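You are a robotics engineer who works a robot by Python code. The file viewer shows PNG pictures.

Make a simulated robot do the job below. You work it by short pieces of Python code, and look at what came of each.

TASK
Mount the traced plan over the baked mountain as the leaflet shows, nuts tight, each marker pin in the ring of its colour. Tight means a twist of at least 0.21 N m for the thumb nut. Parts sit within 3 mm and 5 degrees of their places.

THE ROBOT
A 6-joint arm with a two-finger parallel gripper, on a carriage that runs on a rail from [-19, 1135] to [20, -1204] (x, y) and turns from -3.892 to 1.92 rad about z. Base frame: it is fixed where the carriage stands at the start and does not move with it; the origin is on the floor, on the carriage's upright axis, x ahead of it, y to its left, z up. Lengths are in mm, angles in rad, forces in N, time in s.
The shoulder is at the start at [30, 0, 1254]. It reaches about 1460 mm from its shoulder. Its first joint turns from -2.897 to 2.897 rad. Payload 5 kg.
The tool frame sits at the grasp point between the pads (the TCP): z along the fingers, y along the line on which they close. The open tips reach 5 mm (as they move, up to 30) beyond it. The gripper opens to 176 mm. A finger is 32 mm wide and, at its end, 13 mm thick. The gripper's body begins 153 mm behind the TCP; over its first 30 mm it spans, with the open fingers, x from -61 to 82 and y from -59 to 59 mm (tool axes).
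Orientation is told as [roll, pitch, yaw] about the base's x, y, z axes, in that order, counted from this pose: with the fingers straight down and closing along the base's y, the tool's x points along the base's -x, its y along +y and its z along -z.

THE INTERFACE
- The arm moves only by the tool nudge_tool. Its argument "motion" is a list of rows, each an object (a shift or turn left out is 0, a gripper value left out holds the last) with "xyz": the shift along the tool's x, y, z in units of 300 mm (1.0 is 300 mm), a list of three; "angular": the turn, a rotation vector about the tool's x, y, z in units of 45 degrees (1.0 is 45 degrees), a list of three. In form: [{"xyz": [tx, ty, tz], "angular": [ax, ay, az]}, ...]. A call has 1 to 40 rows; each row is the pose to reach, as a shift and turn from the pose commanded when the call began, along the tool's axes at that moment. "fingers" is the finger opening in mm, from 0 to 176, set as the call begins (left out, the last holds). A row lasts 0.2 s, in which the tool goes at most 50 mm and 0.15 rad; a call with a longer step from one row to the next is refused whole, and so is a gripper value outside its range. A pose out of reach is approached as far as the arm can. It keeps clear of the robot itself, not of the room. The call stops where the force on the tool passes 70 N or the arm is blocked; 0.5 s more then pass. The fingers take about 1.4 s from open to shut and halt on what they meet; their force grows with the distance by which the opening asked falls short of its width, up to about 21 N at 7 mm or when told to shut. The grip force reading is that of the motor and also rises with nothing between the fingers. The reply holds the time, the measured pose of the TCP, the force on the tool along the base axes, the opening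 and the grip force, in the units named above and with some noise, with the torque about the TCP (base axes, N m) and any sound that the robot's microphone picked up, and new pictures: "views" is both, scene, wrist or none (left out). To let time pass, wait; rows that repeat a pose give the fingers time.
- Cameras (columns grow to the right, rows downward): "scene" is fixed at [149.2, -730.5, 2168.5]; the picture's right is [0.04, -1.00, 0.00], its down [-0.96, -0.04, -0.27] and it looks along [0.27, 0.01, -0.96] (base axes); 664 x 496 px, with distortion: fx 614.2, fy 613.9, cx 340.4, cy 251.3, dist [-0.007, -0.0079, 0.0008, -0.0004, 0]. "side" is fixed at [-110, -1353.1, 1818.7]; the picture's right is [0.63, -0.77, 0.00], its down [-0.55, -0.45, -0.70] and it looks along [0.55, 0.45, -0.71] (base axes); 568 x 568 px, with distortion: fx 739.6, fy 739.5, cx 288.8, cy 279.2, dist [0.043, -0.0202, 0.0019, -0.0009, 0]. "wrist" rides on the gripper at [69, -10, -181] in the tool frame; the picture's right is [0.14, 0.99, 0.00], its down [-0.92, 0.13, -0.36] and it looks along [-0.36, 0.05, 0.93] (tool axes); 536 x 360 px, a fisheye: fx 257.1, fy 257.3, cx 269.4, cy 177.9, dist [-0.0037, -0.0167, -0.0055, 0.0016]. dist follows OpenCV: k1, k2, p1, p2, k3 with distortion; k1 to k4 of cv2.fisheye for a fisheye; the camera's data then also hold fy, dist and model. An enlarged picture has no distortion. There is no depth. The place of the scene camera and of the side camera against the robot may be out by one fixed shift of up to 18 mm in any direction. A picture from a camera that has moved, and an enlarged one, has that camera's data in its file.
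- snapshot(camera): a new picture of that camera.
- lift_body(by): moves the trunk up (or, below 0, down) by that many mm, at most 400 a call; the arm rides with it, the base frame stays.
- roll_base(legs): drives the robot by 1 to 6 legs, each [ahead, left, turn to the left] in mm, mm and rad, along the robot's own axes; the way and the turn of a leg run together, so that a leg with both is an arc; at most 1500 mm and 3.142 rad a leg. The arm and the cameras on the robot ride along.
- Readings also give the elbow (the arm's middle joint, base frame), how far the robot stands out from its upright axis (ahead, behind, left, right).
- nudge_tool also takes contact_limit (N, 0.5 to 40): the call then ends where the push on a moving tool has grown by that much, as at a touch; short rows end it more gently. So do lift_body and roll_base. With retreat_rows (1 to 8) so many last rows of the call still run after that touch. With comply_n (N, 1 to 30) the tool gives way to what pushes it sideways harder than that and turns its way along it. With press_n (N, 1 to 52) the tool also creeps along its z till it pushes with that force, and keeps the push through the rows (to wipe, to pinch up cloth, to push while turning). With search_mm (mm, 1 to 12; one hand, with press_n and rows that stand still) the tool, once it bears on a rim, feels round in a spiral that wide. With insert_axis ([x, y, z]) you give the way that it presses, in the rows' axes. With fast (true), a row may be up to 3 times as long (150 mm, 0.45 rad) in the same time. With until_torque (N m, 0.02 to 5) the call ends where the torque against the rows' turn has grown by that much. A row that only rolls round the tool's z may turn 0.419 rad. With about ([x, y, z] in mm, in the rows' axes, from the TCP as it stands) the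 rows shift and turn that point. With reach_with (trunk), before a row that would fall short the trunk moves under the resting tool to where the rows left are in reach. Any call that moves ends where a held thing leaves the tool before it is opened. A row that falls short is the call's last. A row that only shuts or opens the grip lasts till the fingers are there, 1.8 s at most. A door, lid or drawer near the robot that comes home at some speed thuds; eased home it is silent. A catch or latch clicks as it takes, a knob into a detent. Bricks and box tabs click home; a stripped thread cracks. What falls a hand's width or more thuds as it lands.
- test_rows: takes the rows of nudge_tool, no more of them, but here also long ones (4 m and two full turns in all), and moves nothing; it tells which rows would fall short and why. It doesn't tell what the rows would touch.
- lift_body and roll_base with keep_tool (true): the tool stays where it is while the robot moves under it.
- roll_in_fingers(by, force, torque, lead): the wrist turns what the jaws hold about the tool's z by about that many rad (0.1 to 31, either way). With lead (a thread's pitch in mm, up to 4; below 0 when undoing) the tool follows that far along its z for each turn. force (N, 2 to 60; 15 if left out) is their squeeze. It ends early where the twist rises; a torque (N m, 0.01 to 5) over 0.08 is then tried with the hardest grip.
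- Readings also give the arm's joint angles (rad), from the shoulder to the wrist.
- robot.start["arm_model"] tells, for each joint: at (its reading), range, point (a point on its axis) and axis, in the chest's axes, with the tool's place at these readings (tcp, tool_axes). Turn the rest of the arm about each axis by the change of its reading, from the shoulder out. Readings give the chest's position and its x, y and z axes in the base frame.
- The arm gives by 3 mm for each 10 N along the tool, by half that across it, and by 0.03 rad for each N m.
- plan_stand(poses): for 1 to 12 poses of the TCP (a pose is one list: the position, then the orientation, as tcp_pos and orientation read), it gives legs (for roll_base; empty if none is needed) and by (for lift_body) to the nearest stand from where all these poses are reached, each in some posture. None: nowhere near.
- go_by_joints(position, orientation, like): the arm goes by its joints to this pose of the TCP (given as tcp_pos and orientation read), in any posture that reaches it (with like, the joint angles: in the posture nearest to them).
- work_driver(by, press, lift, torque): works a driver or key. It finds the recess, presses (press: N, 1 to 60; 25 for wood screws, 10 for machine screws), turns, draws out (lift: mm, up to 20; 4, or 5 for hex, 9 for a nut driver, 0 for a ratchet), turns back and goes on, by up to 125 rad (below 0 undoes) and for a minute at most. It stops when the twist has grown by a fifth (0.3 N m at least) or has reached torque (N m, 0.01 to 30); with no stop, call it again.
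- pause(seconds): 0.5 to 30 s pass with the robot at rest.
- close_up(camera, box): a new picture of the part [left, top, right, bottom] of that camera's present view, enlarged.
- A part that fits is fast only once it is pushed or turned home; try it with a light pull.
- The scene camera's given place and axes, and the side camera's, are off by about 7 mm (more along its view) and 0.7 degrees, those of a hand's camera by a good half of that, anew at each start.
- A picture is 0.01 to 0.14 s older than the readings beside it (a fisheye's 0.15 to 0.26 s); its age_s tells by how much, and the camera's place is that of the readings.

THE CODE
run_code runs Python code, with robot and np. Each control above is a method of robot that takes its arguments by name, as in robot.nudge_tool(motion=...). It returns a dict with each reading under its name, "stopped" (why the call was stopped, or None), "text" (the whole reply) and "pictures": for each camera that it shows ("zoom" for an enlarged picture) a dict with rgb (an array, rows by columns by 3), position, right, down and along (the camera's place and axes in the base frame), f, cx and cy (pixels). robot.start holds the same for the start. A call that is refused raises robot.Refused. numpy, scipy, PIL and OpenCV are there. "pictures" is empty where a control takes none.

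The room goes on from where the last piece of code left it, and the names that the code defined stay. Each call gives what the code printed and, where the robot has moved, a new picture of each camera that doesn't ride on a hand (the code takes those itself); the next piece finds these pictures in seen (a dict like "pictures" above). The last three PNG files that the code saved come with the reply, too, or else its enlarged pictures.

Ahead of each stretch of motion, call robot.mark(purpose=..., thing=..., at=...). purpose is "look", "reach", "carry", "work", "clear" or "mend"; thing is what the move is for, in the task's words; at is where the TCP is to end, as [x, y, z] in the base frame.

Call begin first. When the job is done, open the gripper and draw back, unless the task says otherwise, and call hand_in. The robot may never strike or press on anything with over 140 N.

Request:
begin()

```text
The code runs in /workdir/runs/start0.
clock: 0.0
tcp_pos: [-120.4, -637.1, 1152.0]
orientation: [0.0, 0.0, -0.001]
contact_force: [-0.3, 0.5, 0.3]
moment: [0.03, 0.0, -0.01]
grip_width: 175.8
gripper_force: 0.0
joint angles: [1.805, 0.449, 0.0, 2.007, 0.0, 0.686, -1.805]
elbow: [-42.3, -313.8, 1817.7]
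trunk travel left (down, up): [-221.0, 129.0]
robot x, y, heading: [-4.0, 0.1, -0.003]
stands out: [247.0, 247.0, 1368.0, 1436.0]
chest position: [0.4, 0.4, 1255.4]
chest axes: [[1.0, 0.0, 0.0], [0.0, 1.0, 0.0], [0.0, 0.0, 1.0]]
at 0 s; pictures: scene, side
```

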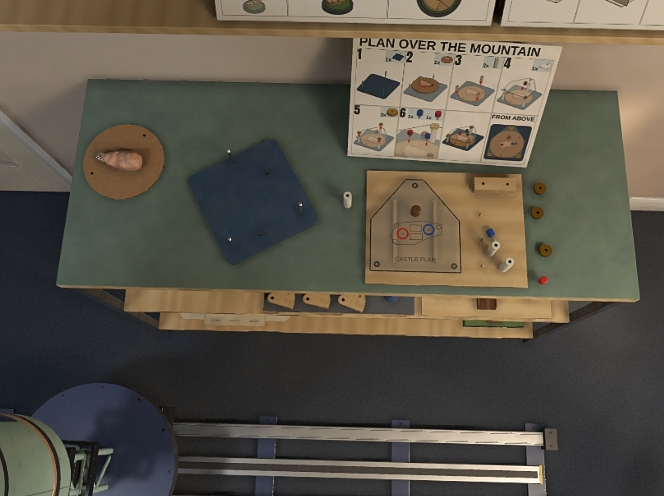

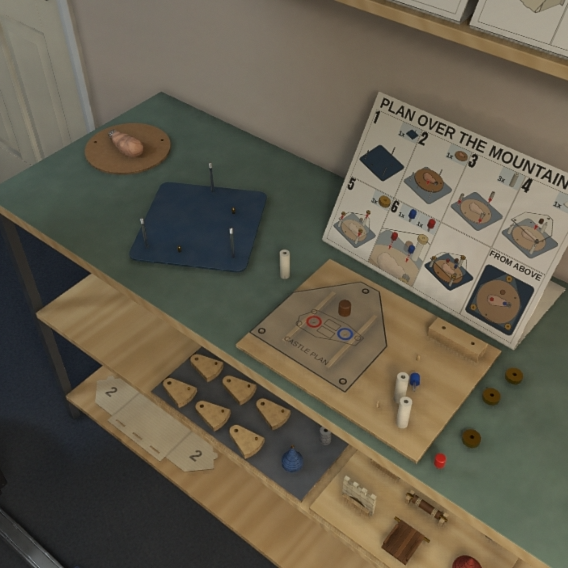

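```python
from PIL import Image
import cv2, os
print(robot.start.keys())
print(robot.start['arm_model'])
def save(p, name):
    Image.fromarray(np.asarray(p['rgb']).astype(np.uint8)).save(name)
r = robot.close_up(camera='scene', box=[340,30,570,180])
z=r['pictures']['zoom']; print({k:(v if k!='rgb' else v.shape) for k,v in z.items()})
save(z,'a.png')
r = robot.close_up(camera='side', box=[318,88,568,350])
z=r['pictures']['zoom']; print({k:(v if k!='rgb' else v.shape) for k,v in z.items()})
save(z,'b.png')
print(r['text'])
```

```text
dict_keys(['stopped', 'text', 'clock', 'tcp_pos', 'orientation', 'contact_force', 'moment', 'grip_width', 'gripper_force', 'joint angles', 'elbow', 'trunk travel left (down, up)', 'robot x, y, heading', 'stands out', 'chest position', 'chest axes', 'pictures', 'arm_model'])
{'at': [1.80432, 0.44838, 0.0, 2.00783, 0.0, 0.68522, -1.8045], 'range': [[-2.86234, 2.86234], [-1.46608, 2.05949], [0.0, 0.0], [0.03491, 2.56563], [-2.86234, 2.86234], [-2.00713, 2.00713], [-3.00197, 3.00197]], 'point': [[30.0, 0.0, -178.0], [30.0, 0.0, 0.0], [10.4, -82.2, 175.6], [-44.6, -313.5, 565.9], [-74.7, -440.0, 477.8], [-121.5, -637.0, 230.1], [-121.5, -637.0, 160.1]], 'axis': [[0.0, 0.0, -1.0], [0.9728, -0.2315, 0.0], [0.0, 0.0, 0.0], [0.9728, -0.2315, 0.0], [-0.1465, -0.6157, -0.7743], [0.9729, -0.2314, 0.0], [0.0, 0.0, -1.0]], 'slides': [False, False, False, False, False, False, False], 'tcp': [-121.6, -637.0, -102.9], 'tool_axes': [[-1.0, -0.0001, 0.0], [-0.0001, 1.0, 0.0], [0.0, 0.0, -1.0]]}
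{'position': array([ 149.2, -730.5, 2168.5]), 'right': array([ 0.0422, -0.9991,  0.    ]), 'down': array([-0.9607, -0.0406, -0.2746]), 'along': array([ 0.2744,  0.0116, -0.9615]), 'f': 1766.8, 'cx': 1.1, 'cy': 671.2, 'age_s': 0.029, 'rgb': (498, 664, 3)}
{'position': array([ -110. , -1353.1,  1818.7]), 'right': array([ 0.6326, -0.7745,  0.    ]), 'down': array([-0.5504, -0.4495, -0.7036]), 'along': array([ 0.545 ,  0.4451, -0.7106]), 'f': 1604.8, 'cx': -49.3, 'cy': 414.3, 'age_s': 0.022, 'rgb': (568, 568, 3)}
2.17 times; it has an f, cx and cy of its own
at 0 s; pictures: a.png, b.png
```

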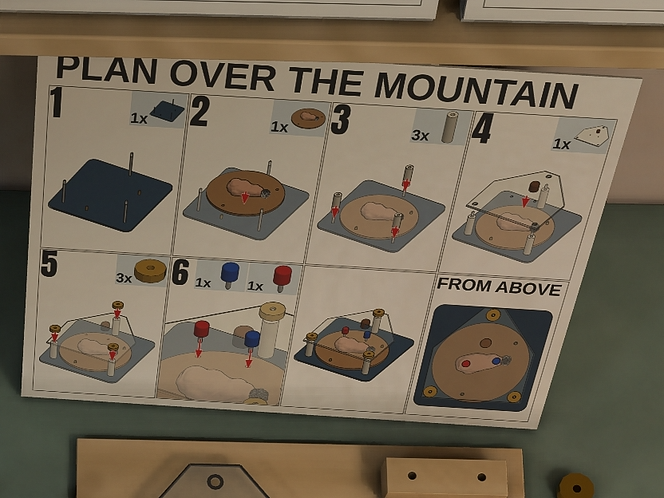

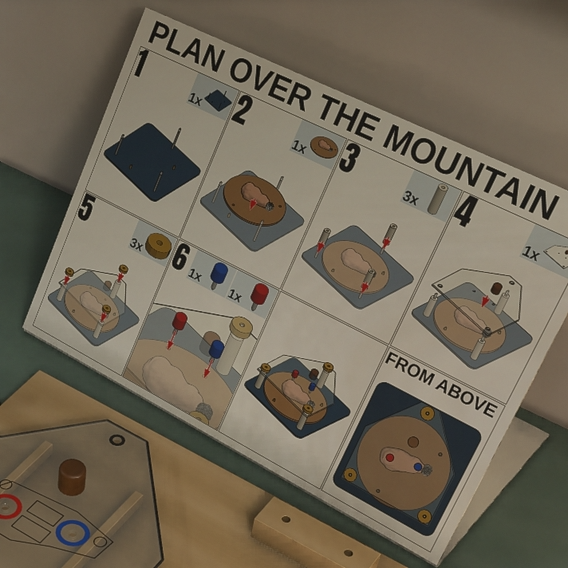

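```python
def zoom(cam, box, name=None):
    r = robot.close_up(camera=cam, box=box)
    z=r['pictures']['zoom']
    if name: save(z,name)
    return z
def tile(zs, name, cols=2):
    ims=[np.asarray(z['rgb'] if isinstance(z,dict) else z).astype(np.uint8) for z in zs]
    h=max(i.shape[0] for i in ims); w=max(i.shape[1] for i in ims)
    rows=(len(ims)+cols-1)//cols
    out=np.zeros((rows*h,cols*w,3),np.uint8)
    for k,i in enumerate(ims):
        out[(k//cols)*h:(k//cols)*h+i.shape[0],(k%cols)*w:(k%cols)*w+i.shape[1]]=i
    Image.fromarray(out).save(name)
tile([zoom('scene',[350,45,460,110]),zoom('scene',[445,50,555,115]),zoom('scene',[345,100,455,165]),zoom('scene',[435,105,545,170])],'a.png')
tile([zoom('side',[355,110,455,210]),zoom('side',[400,130,500,230]),zoom('side',[330,180,440,290]),zoom('side',[450,240,545,335])],'b.png')
```

```text
at 0 s; pictures: a.png, b.png
```

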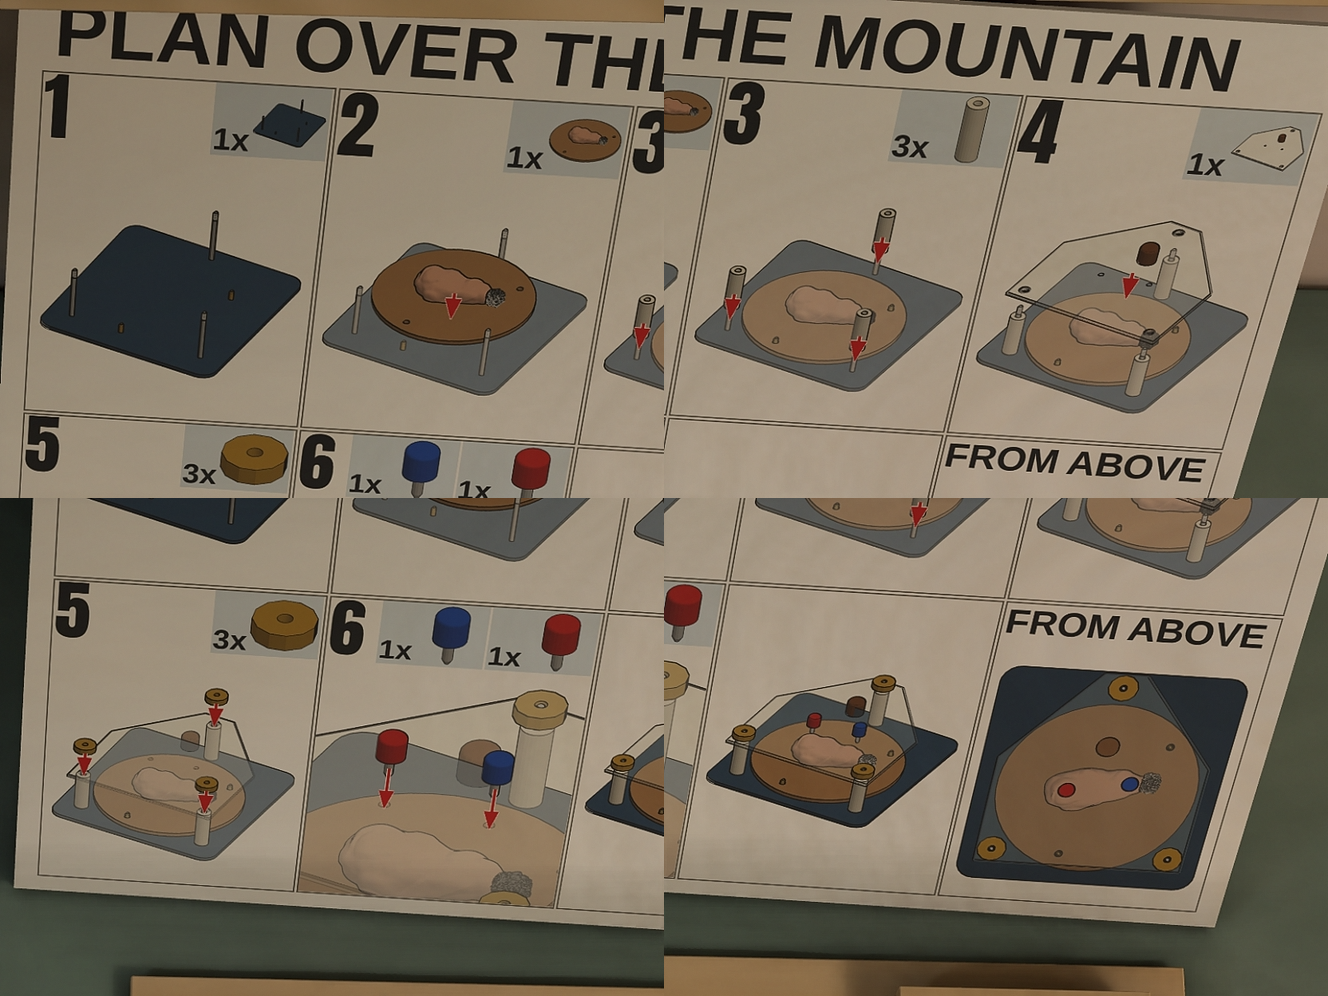

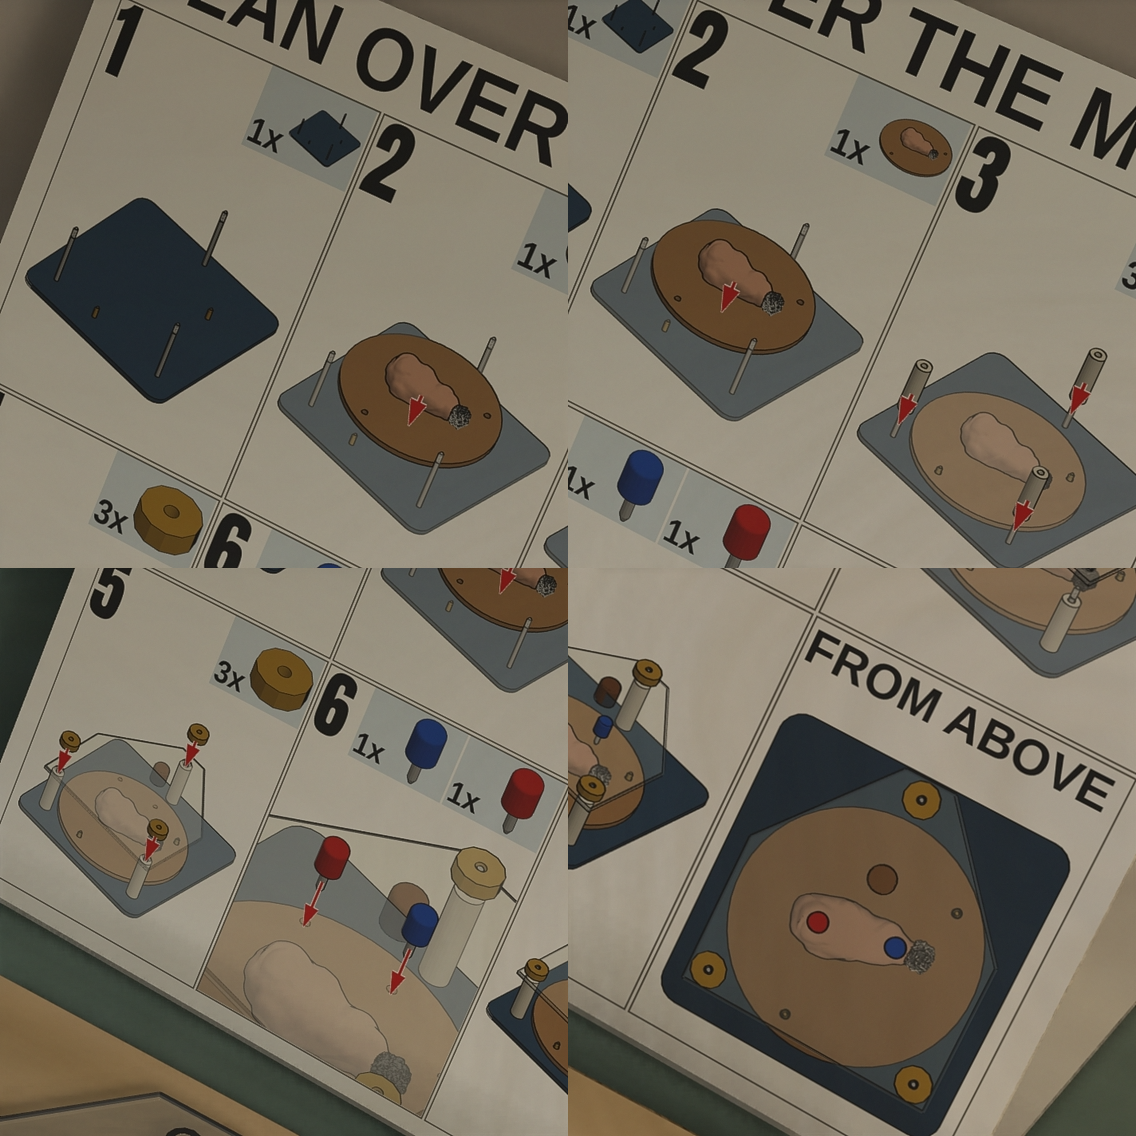

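```python
Z={}
Z['s_m']=zoom('scene',[70,118,180,201]); Z['s_b']=zoom('scene',[165,130,345,270]); Z['s_p']=zoom('scene',[335,165,495,290]); Z['s_r']=zoom('scene',[440,170,600,292])
tile([Z['s_m'],Z['s_b'],Z['s_p'],Z['s_r']],'a.png')
Z['d_m']=zoom('side',[80,100,175,195]); Z['d_b']=zoom('side',[120,135,300,315]); Z['d_p']=zoom('side',[235,245,400,410]); Z['d_r']=zoom('side',[370,310,535,475])
tile([Z['d_m'],Z['d_b'],Z['d_p'],Z['d_r']],'b.png')
```

```text
at 0 s; pictures: a.png, b.png
```

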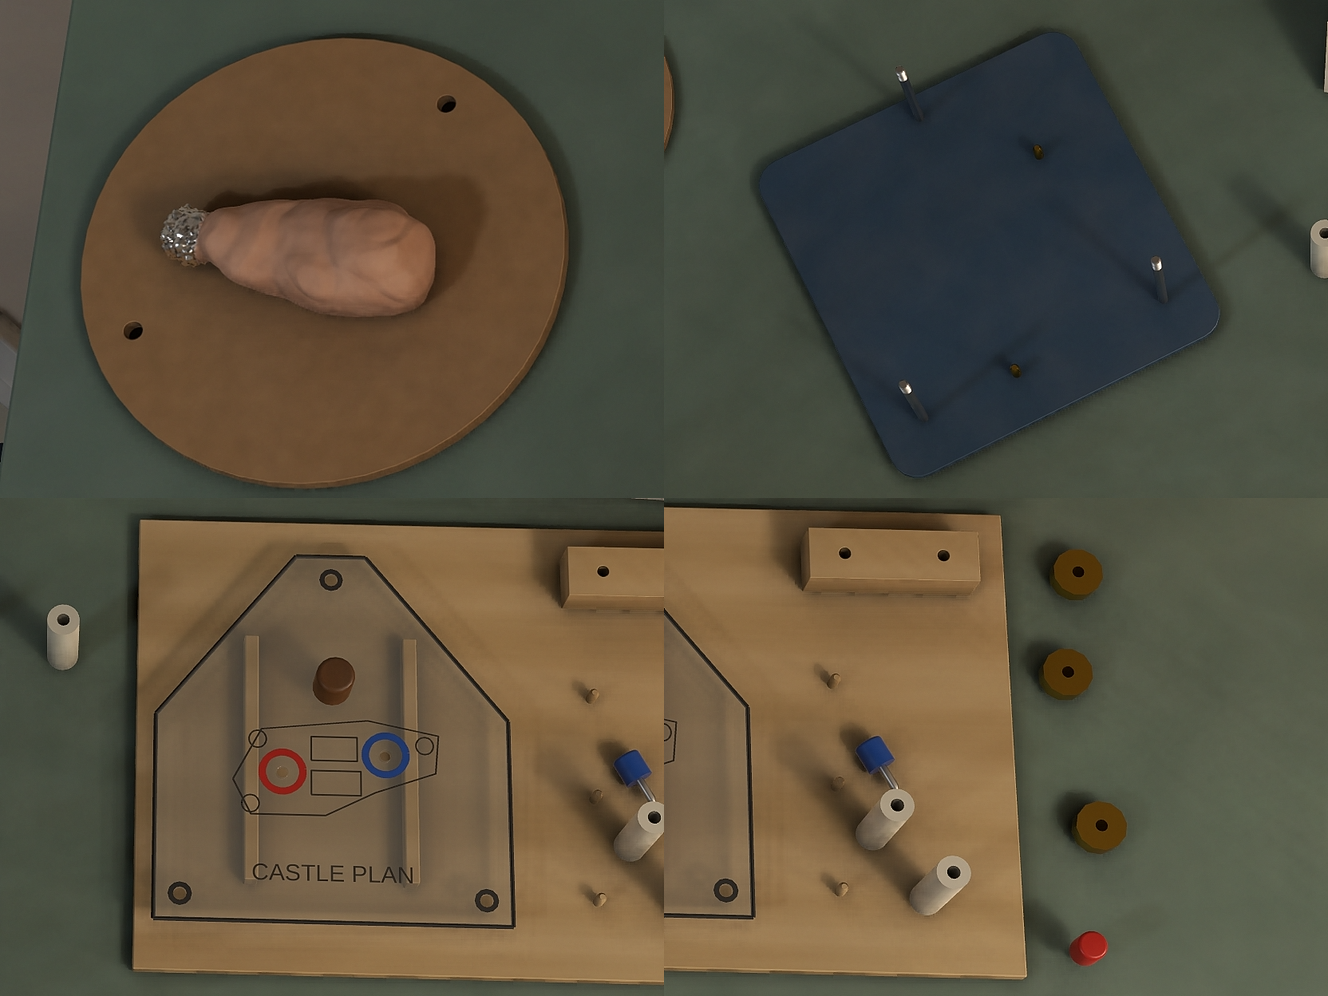

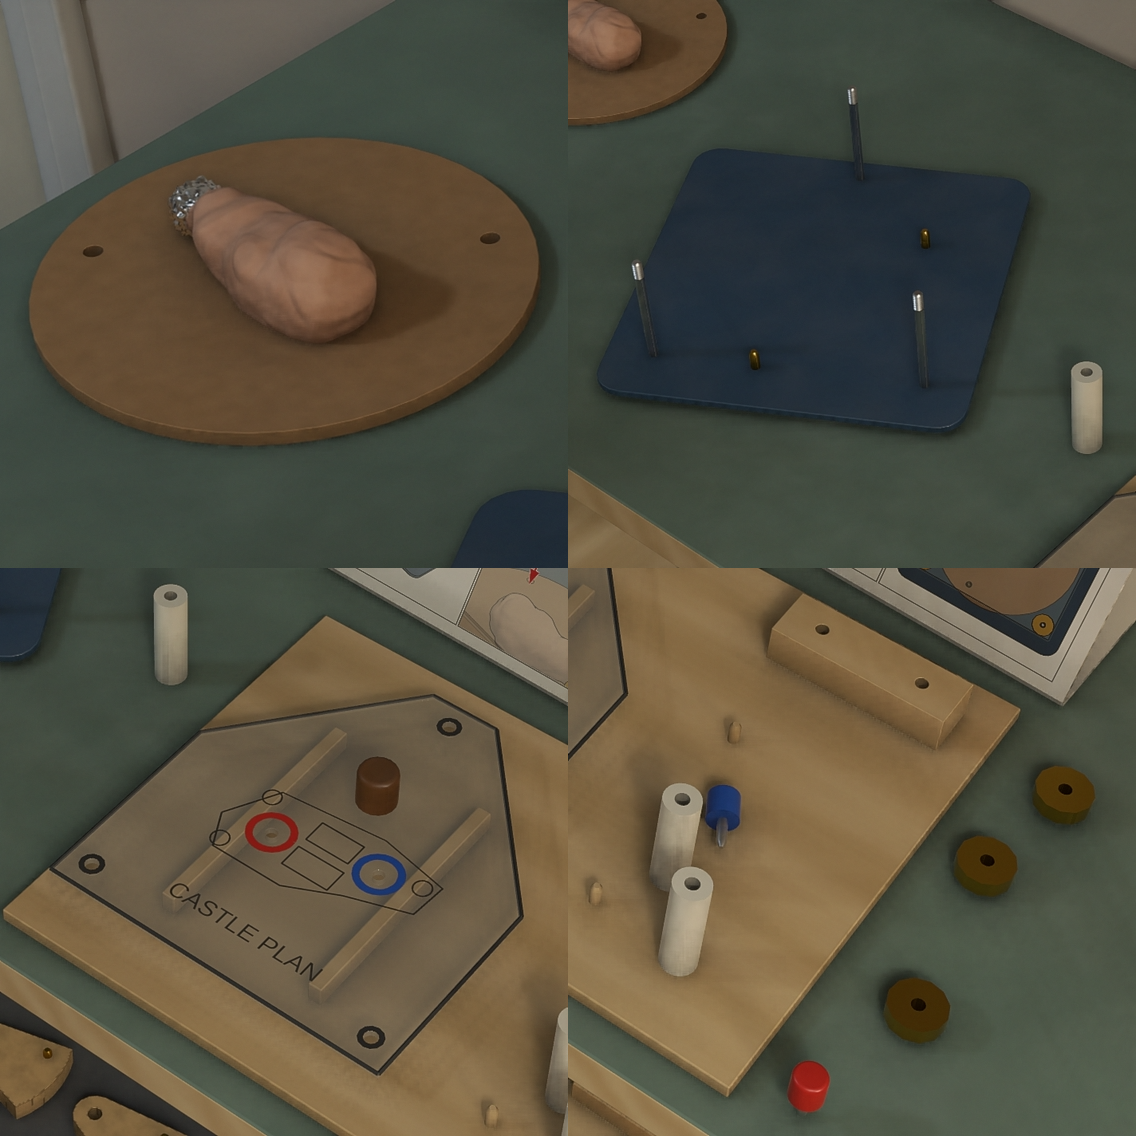

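```python
Z['s_red']=zoom('scene',[515,255,575,300]); Z['s_blue']=zoom('scene',[462,220,532,275])
Z['d_red']=zoom('side',[415,435,465,485]); Z['d_blue']=zoom('side',[372,360,447,435])
tile([Z['s_red'],Z['s_blue'],Z['d_red'],Z['d_blue']],'a.png')
r=robot.snapshot(camera='wrist'); save(r['pictures']['wrist'],'b.png'); print({k:(v if k!='rgb' else v.shape) for k,v in r['pictures']['wrist'].items()})
```

```text
{'position': array([-191.6, -647.4, 1332.5]), 'right': array([-1.380e-01,  9.904e-01, -2.000e-04]), 'down': array([0.9231, 0.1287, 0.3624]), 'along': array([ 0.3589,  0.0499, -0.932 ]), 'f': 257.1, 'cx': 269.4, 'cy': 177.9, 'fy': 257.3, 'dist': array([-0.0037, -0.0167, -0.0055,  0.0016]), 'model': 'fisheye', 'age_s': 0.203, 'rgb': (360, 536, 3)}
at 0 s; pictures: a.png, b.png
```

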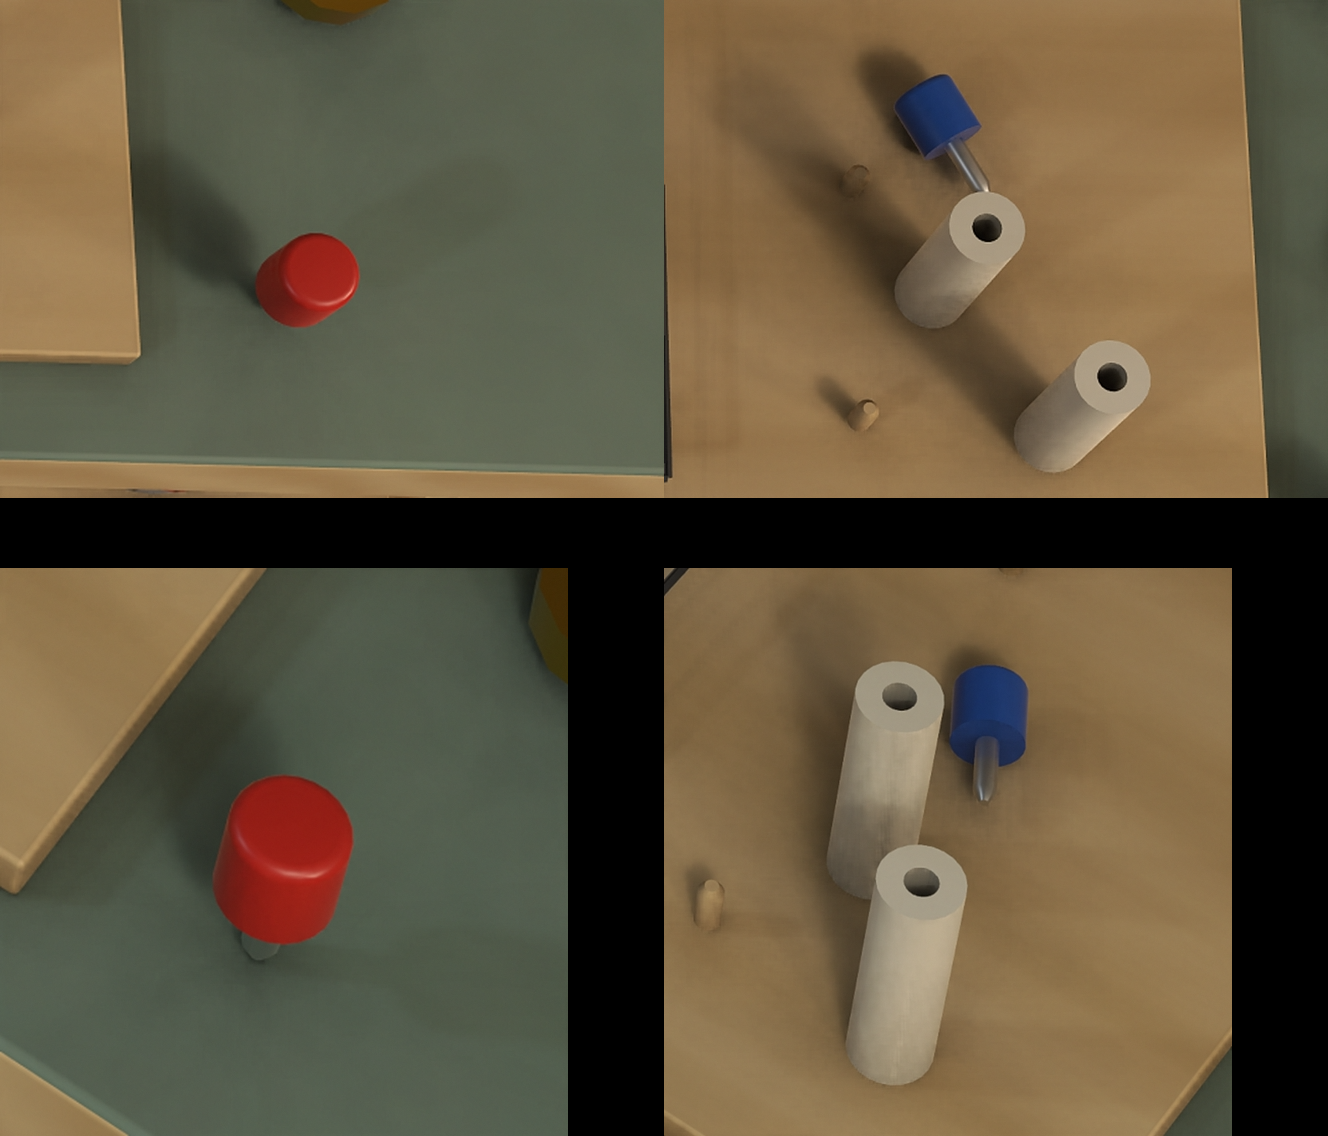

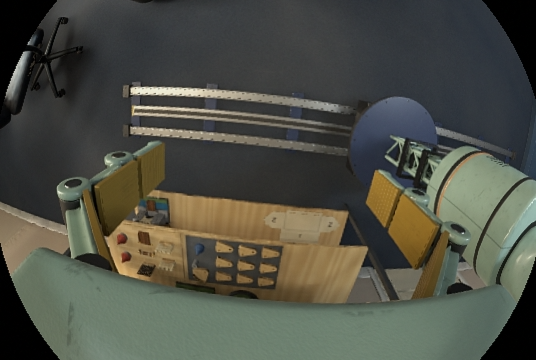

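```python
from scipy.spatial.transform import Rotation as Rot
from scipy.optimize import least_squares
np.set_printoptions(precision=2, suppress=True, linewidth=160)
def ray(p,u,v):
    if p.get('model')=='fisheye':
        K=np.array([[p['f'],0,p['cx']],[0,p['fy'],p['cy']],[0,0,1]])
        x,y=cv2.fisheye.undistortPoints(np.array([[[u,v]]],float),K,np.array(p['dist']))[0,0]
    elif 'dist' in p:
        K=np.array([[p['f'],0,p['cx']],[0,p['fy'],p['cy']],[0,0,1]])
        x,y=cv2.undistortPoints(np.array([[[u,v]]],float),K,np.array(p['dist']))[0,0]
    else:
        x=(u-p['cx'])/p['f']; y=(v-p['cy'])/p['f']
    d=x*np.array(p['right'])+y*np.array(p['down'])+np.array(p['along'])
    return np.array(p['position'],float), d/np.linalg.norm(d)
def tri(rays):
    A=np.zeros((3,3)); b=np.zeros(3)
    for o,d in rays:
        M=np.eye(3)-np.outer(d,d); A+=M; b+=M@o
    X=np.linalg.solve(A,b)
    return X,[float(np.linalg.norm((np.eye(3)-np.outer(d,d))@(X-o))) for o,d in rays]
def onz(p,u,v,z):
    o,d=ray(p,u,v); return o+d*(z-o[2])/d[2]
def proj(p,X):
    X=np.atleast_2d(X)-np.array(p['position'])
    c=np.stack([X@np.array(p['right']),X@np.array(p['down']),X@np.array(p['along'])],1)
    if p.get('model')=='fisheye':
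        K=np.array([[p['f'],0,p['cx']],[0,p['fy'],p['cy']],[0,0,1]])
        return cv2.fisheye.projectPoints(c[None],np.zeros(3),np.zeros(3),K,np.array(p['dist']))[0][0]
    elif 'dist' in p:
        K=np.array([[p['f'],0,p['cx']],[0,p['fy'],p['cy']],[0,0,1]])
        return cv2.projectPoints(c,np.zeros(3),np.zeros(3),K,np.array(p['dist']))[0][:,0]
    return np.stack([p['cx']+p['f']*c[:,0]/c[:,2],p['cy']+p['f']*c[:,1]/c[:,2]],1)
obs={
'm_h1':(('s_m',133,331),('d_m',93,251)),
'm_h2':(('s_m',446.5,103.5),('d_m',489.5,238)),
'rodA_top':(('s_b',900-664,71),('d_b',852-568,89)),
'rodB_top':(('s_b',904-664,383),('d_b',637-568,262)),
'rodC_top':(('s_b',1156-664,259),('d_b',918-568,293)),
'rodA_bot':(('s_b',920-664,118),('d_b',859-568,179)),
'rodB_bot':(('s_b',924-664,417),('d_b',653-568,355)),
'rodC_bot':(('s_b',1164-664,300),('d_b',923-568,386)),
'peg1':(('s_b',1037-664,148),('d_b',925-568,230)),
'peg2':(('s_b',1015-664,367),('d_b',754-568,351)),
'sp1':(('s_p',63.5,620-498),('d_p',171,596-568)),
'pA':(('s_p',331,580-498),('d_p',449,727-568)),
'pB':(('s_p',179.5,893-498),('d_p',92,863.5-568)),
'pC':(('s_p',487,901-498),('d_p',371,1037-568)),
'pred':(('s_p',282.5,771.5-498),('d_p',271.5,832-568)),
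'pblue':(('s_p',385.5,755.5-498),('d_p',378.5,874.5-568)),
'knob':(('s_p',336,674-498),('d_p',378,771-568)),
'sp2':(('s_r',897-664,805-498),('d_r',682-568,799-568)),
'sp3':(('s_r',953.5-664,872-498),('d_r',692.5-568,884-568)),
'nut1':(('s_r',1078-664,571.5-498),('d_r',1065-568,789.5-568)),
'nut2':(('s_r',1068-664,672-498),('d_r',987-568,860.5-568)),
'nut3':(('s_r',1101.5-664,825.5-498),('d_r',918.5-568,1004.5-568)),
'red':(('s_red',321,270),('d_red',290,824-568)),
'blk1':(('s_r',845-664,553-498),('d_r',822-568,629.5-568)),
'blk2':(('s_r',943.5-664,555.5-498),('d_r',921.5-568,683.5-568)),
'tray_c1':(('s_r',1001-664,516-498),('d_r',1020-568,709-568)),
'tray_c2':(('s_r',1026-664,976-498),('d_r',727-568,1089-568)),
'tray_c3':(('s_p',141,520-498),('d_p',326,617-568)),
'tray_c4':(('s_p',133,968-498),('d_p',4,913-568)),
}
P0={}
for k,o in obs.items():
    X,e=tri([ray(Z[c],u,v) for c,u,v in o]); P0[k]=X; print(k,X,np.array(e))
```

```text
m_h1 [ 693.91 -130.26  847.18] [3.23 3.23]
m_h2 [ 796.21 -238.67  845.72] [2.85 2.85]
rodA_top [ 731.77 -457.35  919.7 ] [2.74 2.74]
rodB_top [ 527.02 -478.77  922.02] [2.09 2.09]
rodC_top [ 612.48 -624.5   920.67] [1.87 1.87]
rodA_bot [ 731.75 -457.22  846.84] [1.91 1.91]
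rodB_bot [ 527.28 -478.05  847.12] [1.59 1.59]
rodC_bot [ 611.37 -624.77  847.39] [1.33 1.33]
peg1 [ 708.42 -537.89  860.32] [2.36 2.36]
peg2 [ 558.71 -535.16  861.1 ] [1.96 1.96]
sp1 [ 642.89 -726.57  896.04] [1.75 1.75]
pA [ 686.54 -878.55  861.57] [1.06 1.06]
pB [ 497.03 -796.49  863.08] [1.3 1.3]
pC [ 499.29 -966.02  862.66] [0.82 0.82]
pred [ 569.77 -852.3   862.79] [1.15 1.15]
pblue [ 581.66 -909.95  862.22] [0.97 0.97]
knob [ 621.37 -879.31  883.05] [0.89 0.89]
sp2 [  538.68 -1049.08   903.59] [0.64 0.64]
sp3 [  503.28 -1077.67   903.2 ] [0.54 0.54]
nut1 [  697.43 -1168.6    848.93] [0.24 0.24]
nut2 [  636.58 -1159.95   849.75] [0.3 0.3]
nut3 [  547.79 -1174.07   850.17] [0.31 0.31]
red [  475.27 -1159.8    869.48] [0.06 0.06]
blk1 [  695.94 -1033.28   866.84] [0.61 0.61]
blk2 [  696.82 -1088.29   866.5 ] [0.52 0.52]
tray_c1 [  731.44 -1127.73   844.91] [0.4 0.4]
tray_c2 [  462.17 -1130.45   844.85] [0.22 0.22]
tray_c3 [ 726.61 -769.    844.68] [1.18 1.18]
tray_c4 [ 457.74 -772.59  843.63] [0.98 0.98]
at 0 s; pictures: none, as the robot has not moved
```

```python
for i in range(4):
    r=robot.snapshot(camera='wrist'); p=r['pictures']['wrist']
    print(list(r.keys()) if i==0 else '', p['position'], p['right']*1000, r.get('tcp_pos'))
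print(r['text'])
z=zoom('wrist',[40,120,200,280],'b.png'); print({k:(v if k!='rgb' else v.shape) for k,v in z.items()})
# board outline in scene zoom
pts=[(81,280),(95,205),(135,135),(200,78),(280,45),(345,38),(420,52),(490,90),(540,150),(564,230),(548,315),(505,390),(440,445),(370,473),(300,481),(220,467),(150,424),(100,360)]
W=np.array([onz(Z['s_m'],u,v,845) for u,v in pts])
def fitcirc(W):
    A=np.c_[2*W[:,:2],np.ones(len(W))]; b=(W[:,:2]**2).sum(1); s=np.linalg.lstsq(A,b,rcond=None)[0]
    R=np.sqrt(s[2]+s[0]**2+s[1]**2); return s[:2],R,np.std(np.linalg.norm(W[:,:2]-s[:2],axis=1))
print(fitcirc(W))
for n,(u,v) in dict(h1=(133,331),h2=(446.5,103.5)).items(): print(n,onz(Z['s_m'],u,v,845))
for u,v in [(205,212),(240,203),(280,199),(320,198),(360,199),(400,206),(435,250),(410,310),(370,317),(330,314),(290,298),(250,284),(210,263),(183,234)]:
    print((u,v),onz(Z['s_m'],u,v,862))
print(tri([ray(Z['s_m'],184,235),ray(Z['d_m'],197,205)]))
print(tri([ray(Z['s_m'],372,257),ray(Z['d_m'],318,285)]))
tile([zoom('side',[100,120,152,172]),zoom('scene',[88,138,152,186])],'a.png')
```

```text
['stopped', 'text', 'taken', 'pictures'] [-191.6 -647.4 1332.5] [-138.   990.4   -0.2] None
 [-191.6 -647.4 1332.5] [-138.   990.4   -0.2] None
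 [-191.6 -647.4 1332.5] [-138.   990.4   -0.2] None
 [-191.6 -647.4 1332.5] [-138.   990.4   -0.2] None
taken
{'position': array([-191.6, -647.4, 1332.5]), 'right': array([-0.14,  0.99, -0.  ]), 'down': array([0.92, 0.13, 0.36]), 'along': array([ 0.36,  0.05, -0.93]), 'f': 466.8, 'cx': 665.3, 'cy': 197.7, 'age_s': 0.203, 'rgb': (536, 536, 3)}
(array([ 726.55, -197.34]), np.float64(94.03065042476122), np.float64(0.77352962533651))
h1 [ 691.79 -128.    845.  ]
h2 [ 793.85 -237.26  845.  ]
(205, 212) [ 735.55 -156.01  862.  ]
(240, 203) [ 739.91 -169.02  862.  ]
(280, 199) [ 742.25 -184.29  862.  ]
(320, 198) [ 743.33 -199.75  862.  ]
(360, 199) [ 743.56 -215.33  862.  ]
(400, 206) [ 741.26 -231.25  862.  ]
(435, 250) [ 723.37 -247.25  862.  ]
(410, 310) [ 697.99 -240.92  862.  ]
(370, 317) [ 694.45 -225.93  862.  ]
(330, 314) [ 695.04 -210.39  862.  ]
(290, 298) [ 701.02 -194.07  862.  ]
(250, 284) [ 706.18 -177.83  862.  ]
(210, 263) [ 714.27 -161.11  862.  ]
(183, 234) [ 725.95 -148.87  862.  ]
(array([ 731.77, -147.64,  855.21]), [3.42058966723734, 3.420589667237386])
(array([ 725.48, -222.05,  855.31]), [3.3382238915165745, 3.338223891516688])
at 0 s; pictures: b.png, a.png
```

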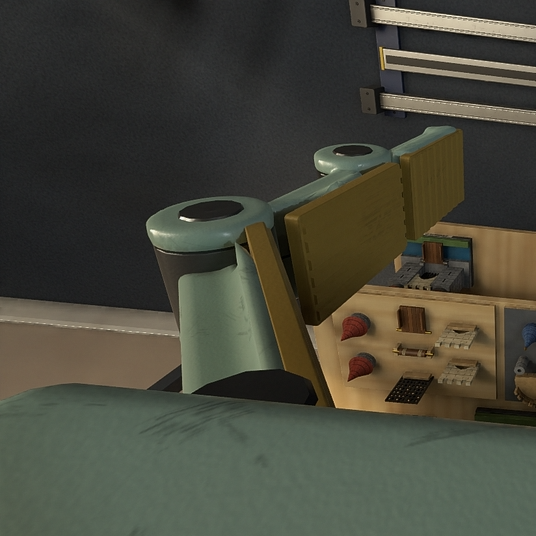

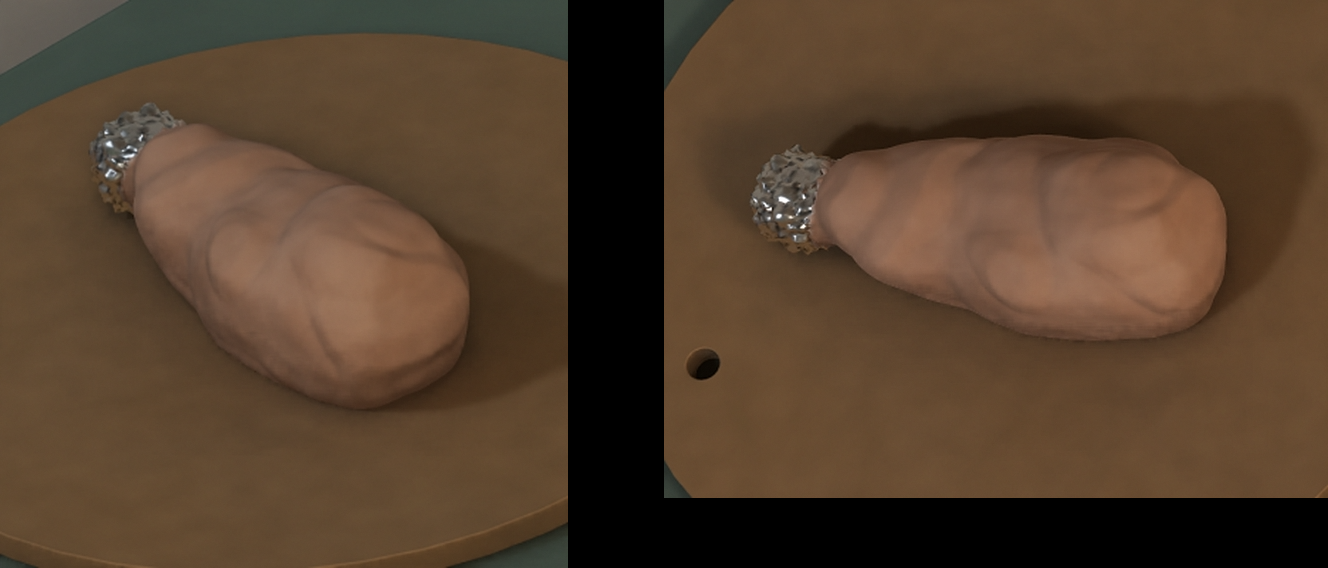

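```python
from scipy.spatial.transform import Slerp
R0=np.diag([-1.,1,-1])
def Rrpy(o): return Rot.from_euler('xyz',o).as_matrix()@R0
def Ryaw(deg): return Rrpy([0,0,np.radians(deg)])
def rpy(R): return Rot.from_matrix(R@R0.T).as_euler('xyz')
def camR(p):
    M=np.stack([p['right'],p['down'],p['along']],1); U,_,V=np.linalg.svd(M); return U@V
LOG=[]
p0=robot.snapshot(camera='wrist')['pictures']['wrist']
LOG.append((np.array(robot.start['tcp_pos']),np.array(robot.start['orientation']),np.array(p0['position']),camR(p0)))
def mount():
    t=np.mean([Rrpy(o).T@(c-p) for p,o,c,Rc in LOG],0)
    Rm=Rot.from_matrix(np.array([Rrpy(o).T@Rc for p,o,c,Rc in LOG])).mean().as_matrix()
    return t,Rm
MT,MR=mount(); MT=np.array([69.4,-10.3,-180.6])
print(mount())
def pose_of(p):
    R=camR(p)@MR.T; return np.array(p['position'])-R@MT,R
def pose():
    return pose_of(robot.snapshot(camera='wrist')['pictures']['wrist'])
def path(wps,vmax=45,wmax=0.13,blend=40,acc=18,start=None,minrows=2):
    """wps: list of (pos,R). smooth, blended, eased rows (absolute poses)"""
    P,R=start if start is not None else pose()
    Ps=[P]+[np.array(w[0],float) for w in wps]; Rs=[R]
    for w in wps: Rs.append(w[1] if w[1] is not None else Rs[-1])
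    k=vmax/wmax
    L=[max(np.linalg.norm(Ps[i+1]-Ps[i]),k*Rot.from_matrix(Rs[i].T@Rs[i+1]).magnitude(),1e-6) for i in range(len(wps))]
    S=np.r_[0,np.cumsum(L)]
    sl=Slerp(S,Rot.from_matrix(np.array(Rs))); Pa=np.array(Ps)
    def at(s):
        h=min(blend,s*0.9,(S[-1]-s)*0.9) if len(wps)>1 else 0
        ss=np.clip(np.linspace(s-h,s+h,15),0,S[-1])
        return np.array([np.interp(ss,S,Pa[:,j]).mean() for j in range(3)]), sl(ss).mean().as_matrix()
    n=minrows
    while True:
        v=np.minimum(vmax,acc*np.minimum(np.arange(n)+0.6,n-np.arange(n)-0.4))
        if v.sum()>=S[-1]: break
        n+=1
    s=np.cumsum(v)/v.sum()*S[-1]
    return (P,R),[at(min(x,S[-1])) for x in s]
def torows(st,poses):
    P,R=st
    return [{'xyz':(R.T@(p-P)/300).tolist(),'angular':(Rot.from_matrix(R.T@r).as_rotvec()/(np.pi/4)).tolist()} for p,r in poses]
def report(r):
    p=robot.snapshot(camera='wrist')['pictures']['wrist']
    LOG.append((np.array(r['tcp_pos']),np.array(r['orientation']),np.array(p['position']),camR(p)))
    P,R=pose_of(p)
    print('t',r['clock'],'stop',r['stopped'],'P',P,'rpy',np.degrees(rpy(R)),'read',r['tcp_pos'],'F',r['contact_force'],'M',r['moment'],'grip',r['grip_width'],r['gripper_force'])
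    known=('clock','tcp_pos','orientation','contact_force','moment','grip_width','gripper_force','joint angles','elbow','trunk travel','robot x','stands out','chest')
    for l in r['text'].split('\n'):
        if not l.startswith(known): print('   >',l)
    return r
def go(wps,fingers=None,vmax=45,wmax=0.13,blend=40,acc=18,hold=0,minrows=2,**kw):
    st,ps=path(wps,vmax,wmax,blend,acc,minrows=minrows)
    rows=torows(st,ps); rows+= [rows[-1]]*hold
    if fingers is not None: kw['fingers']=fingers
    return report(robot.nudge_tool(motion=rows,**kw))
def test(wps,**kw):
    st,ps=path(wps,**kw); rows=torows(st,ps); print(len(rows),'rows'); print(robot.test_rows(motion=rows)['text'])
test([([722,-205,1010],Ryaw(85))])
```

```text
(array([  71.19,  -10.37, -180.5 ]), array([[ 0.14, -0.92, -0.36],
       [ 0.99,  0.13,  0.05],
       [ 0.  , -0.36,  0.93]]))
24 rows
every row is in reach
at 0 s; pictures: scene, side
```

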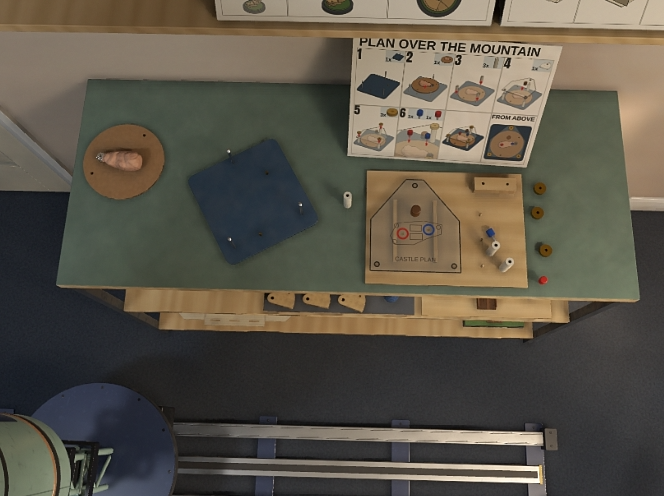

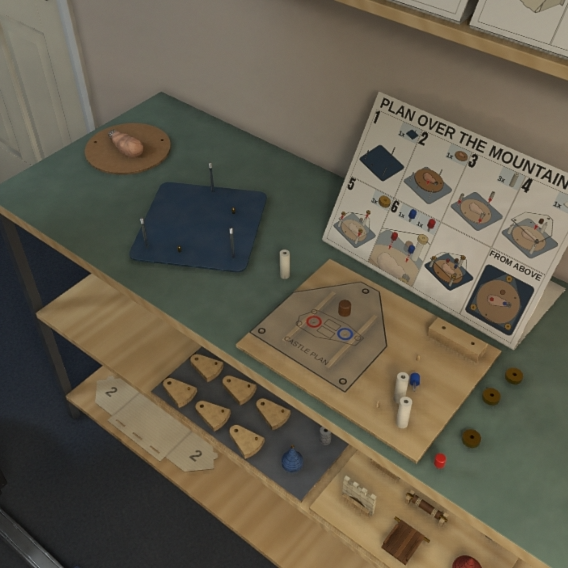

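```python
Z['s_sh1']=zoom('scene',[0,0,332,120]); Z['s_sh2']=zoom('scene',[332,0,664,120]); Z['d_sh']=zoom('side',[318,0,568,250])
tile([Z['s_sh1'],Z['s_sh2']],'a.png'); save(Z['d_sh'],'b.png')
Z['s_rob']=zoom('scene',[0,350,200,496],'c.png')
```

```text
at 0 s; pictures: a.png, b.png, c.png
```

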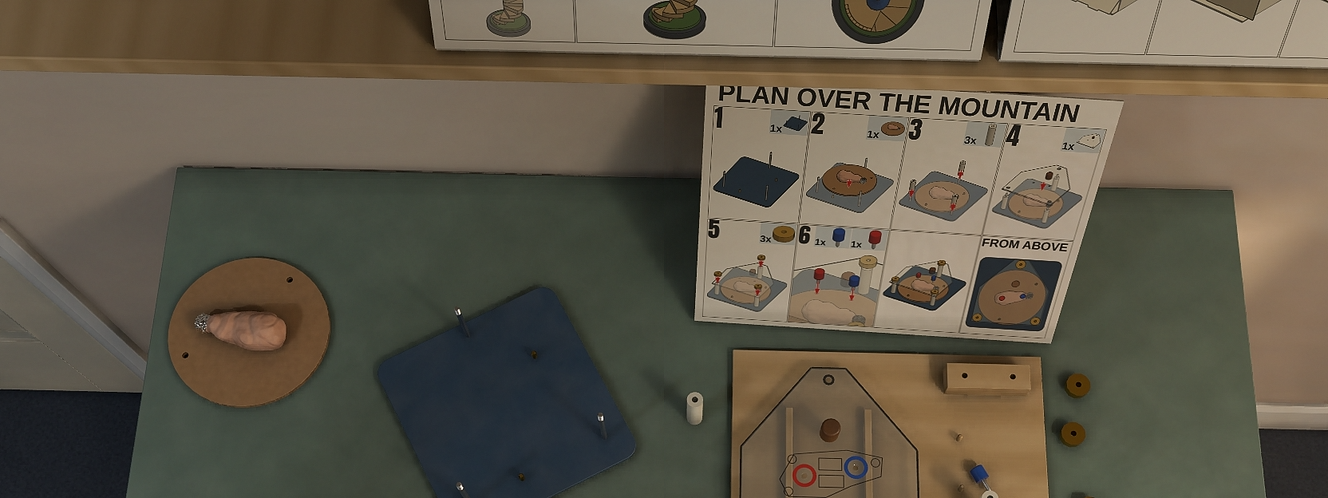

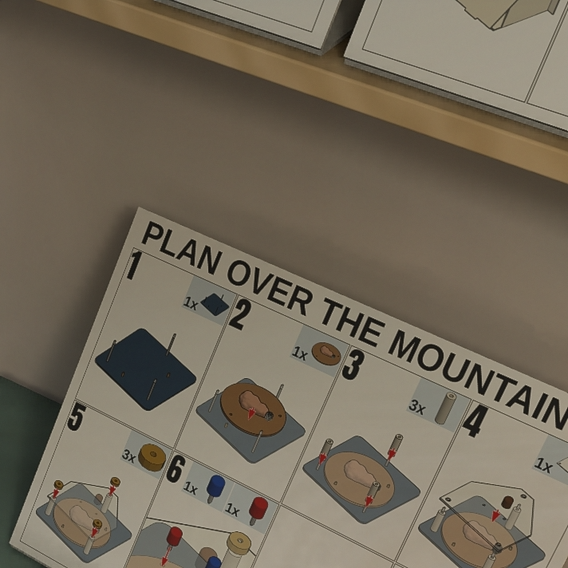

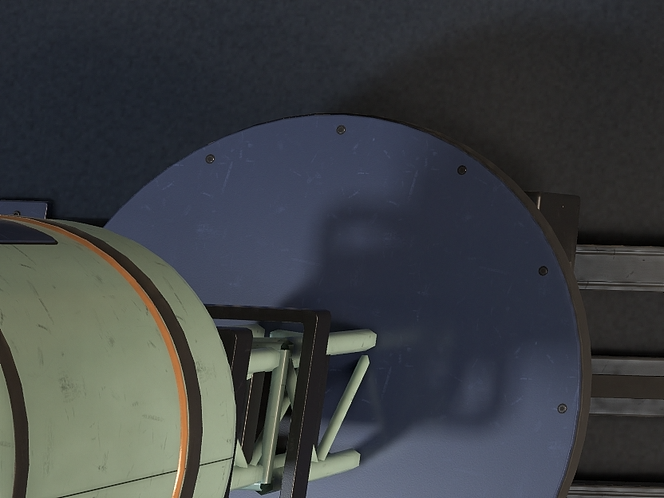

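```python
def plane(p,a,b):
    o,d1=ray(p,*a); _,d2=ray(p,*b); n=np.cross(d1,d2); n/=np.linalg.norm(n); return n,n@o
n1,c1=plane(Z['s_sh1'],(0,71),(660,85)); n2,c2=plane(Z['d_sh'],(42,0),(568,183))
for y in (-100,-200,-500,-900,-1200):
    print(np.linalg.solve(np.array([n1,n2,[0,1,0]]),[c1,c2,y]))
print('box corner',tri([ray(Z['s_sh2'],999-664,59),ray(Z['d_sh'],344,58)]))
print('leaflet bl',tri([ray(Z['s_sh2'],695-664,319),ray(Z['d_sh'],11,540)]))
print('leaflet tl grid',tri([ray(Z['s_sh2'],713-664,105),ray(Z['d_sh'],133,248)]))
print('leaflet br',tri([ray(Z['s_sh2'],1051-664,343),ray(Z['d_r'],1060-568,701-568)]))
print('table back',onz(Z['s_sh1'],177,168,835),onz(Z['s_sh2'],1233-664,191,835))
```

```text
[ 710.39 -100.   1355.32]
[ 713.   -200.   1354.12]
[ 720.84 -500.   1350.55]
[ 731.28 -900.   1345.78]
[  739.12 -1200.    1342.2 ]
box corner (array([ 754.01, -951.9 , 1359.21]), [1.7096386790913773, 1.709638679091541])
leaflet bl (array([ 763.91, -722.63,  846.46]), [1.9808389215000506, 1.9808389214999245])
leaflet tl grid (array([ 899.44, -733.3 , 1073.36]), [1.8141464761842498, 1.8141464761839876])
leaflet br (array([  750.25, -1140.47,   843.51]), [0.15557674283551406, 0.15557674283594353])
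table back [943.35 -75.11 835.  ] [  966.2  -1374.73   835.  ]
at 0 s; pictures: none, as the robot has not moved
```

```python
robot.mark(purpose='reach',thing='baked mountain',at=[722,-205,880])
r=report(robot.lift_body(by=-205))
print(r['text'])
test([([570,-285,985],Ryaw(70))])
```

```text
t 3.1 stop None P [-121.92 -637.57  948.71] rpy [ 0.    0.07 -0.07] read [-121.8, -637.5, 947.3] F [-0.4, 0.7, -0.5] M [0.03, -0.03, 0.01] grip 175.7 0.0
clock: 3.1
tcp_pos: [-121.8, -637.5, 947.3]
orientation: [0.0, 0.0, -0.001]
contact_force: [-0.4, 0.7, -0.5]
moment: [0.03, -0.03, 0.01]
grip_width: 175.7
gripper_force: 0.0
joint angles: [1.805, 0.449, 0.0, 2.009, 0.0, 0.684, -1.805]
elbow: [-47.4, -314.5, 1616.1]
trunk travel left (down, up): [-16.0, 334.0]
robot x, y, heading: [-4.0, 0.1, -0.003]
stands out: [247.0, 247.0, 1368.0, 1436.0]
chest position: [0.5, -0.2, 1049.5]
chest axes: [[1.0, 0.0, 0.0], [0.0, 1.0, 0.0001], [0.0, -0.0001, 1.0]]
20 rows
every row is in reach
at 3 s; pictures: scene, side
```

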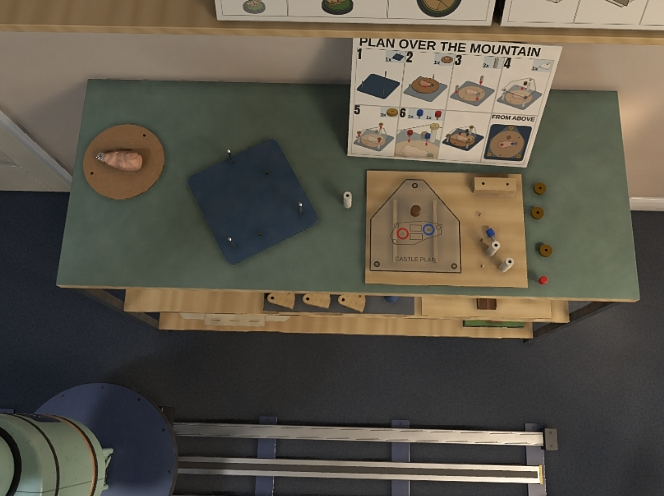

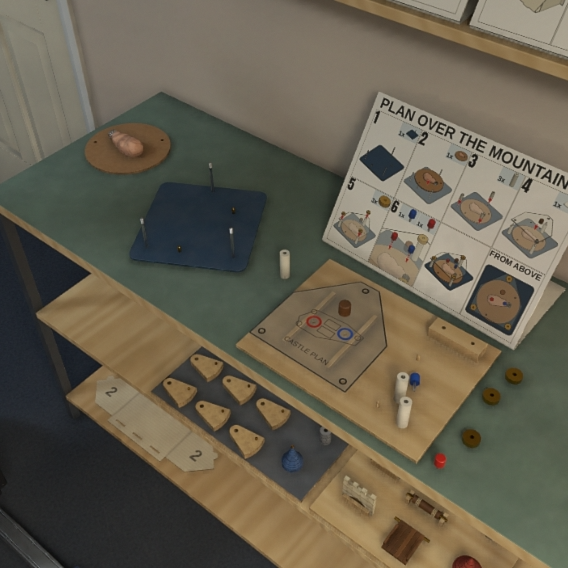

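```python
r=go([([565,-295,975],Ryaw(55))],fingers=72)
def wsnap(name=None,scale=2):
    p=robot.snapshot(camera='wrist')['pictures']['wrist']
    if name: Image.fromarray(cv2.resize(np.asarray(p['rgb']).astype(np.uint8),None,fx=scale,fy=scale,interpolation=cv2.INTER_CUBIC)).save(name)
    return p
Z['w1']=wsnap('a.png')
print(r['joint angles'],r['elbow'],r['chest position'])
```

```text
t 7.6 stop None P [ 563.51 -293.73  974.17] rpy [-0.04  0.1  54.89] read [565.2, -294.1, 973.6] F [-0.4, 0.0, -0.7] M [0.06, 0.03, 0.03] grip 71.3 0.2
   > joints allow a turn about the tool's z of: [4.363, -1.396]
[0.501, 0.367, 0.0, 2.082, -0.005, 0.691, -1.457] [274.0, -131.4, 1641.7] [0.6, -0.2, 1049.4]
at 8 s; pictures: scene, side, a.png
```

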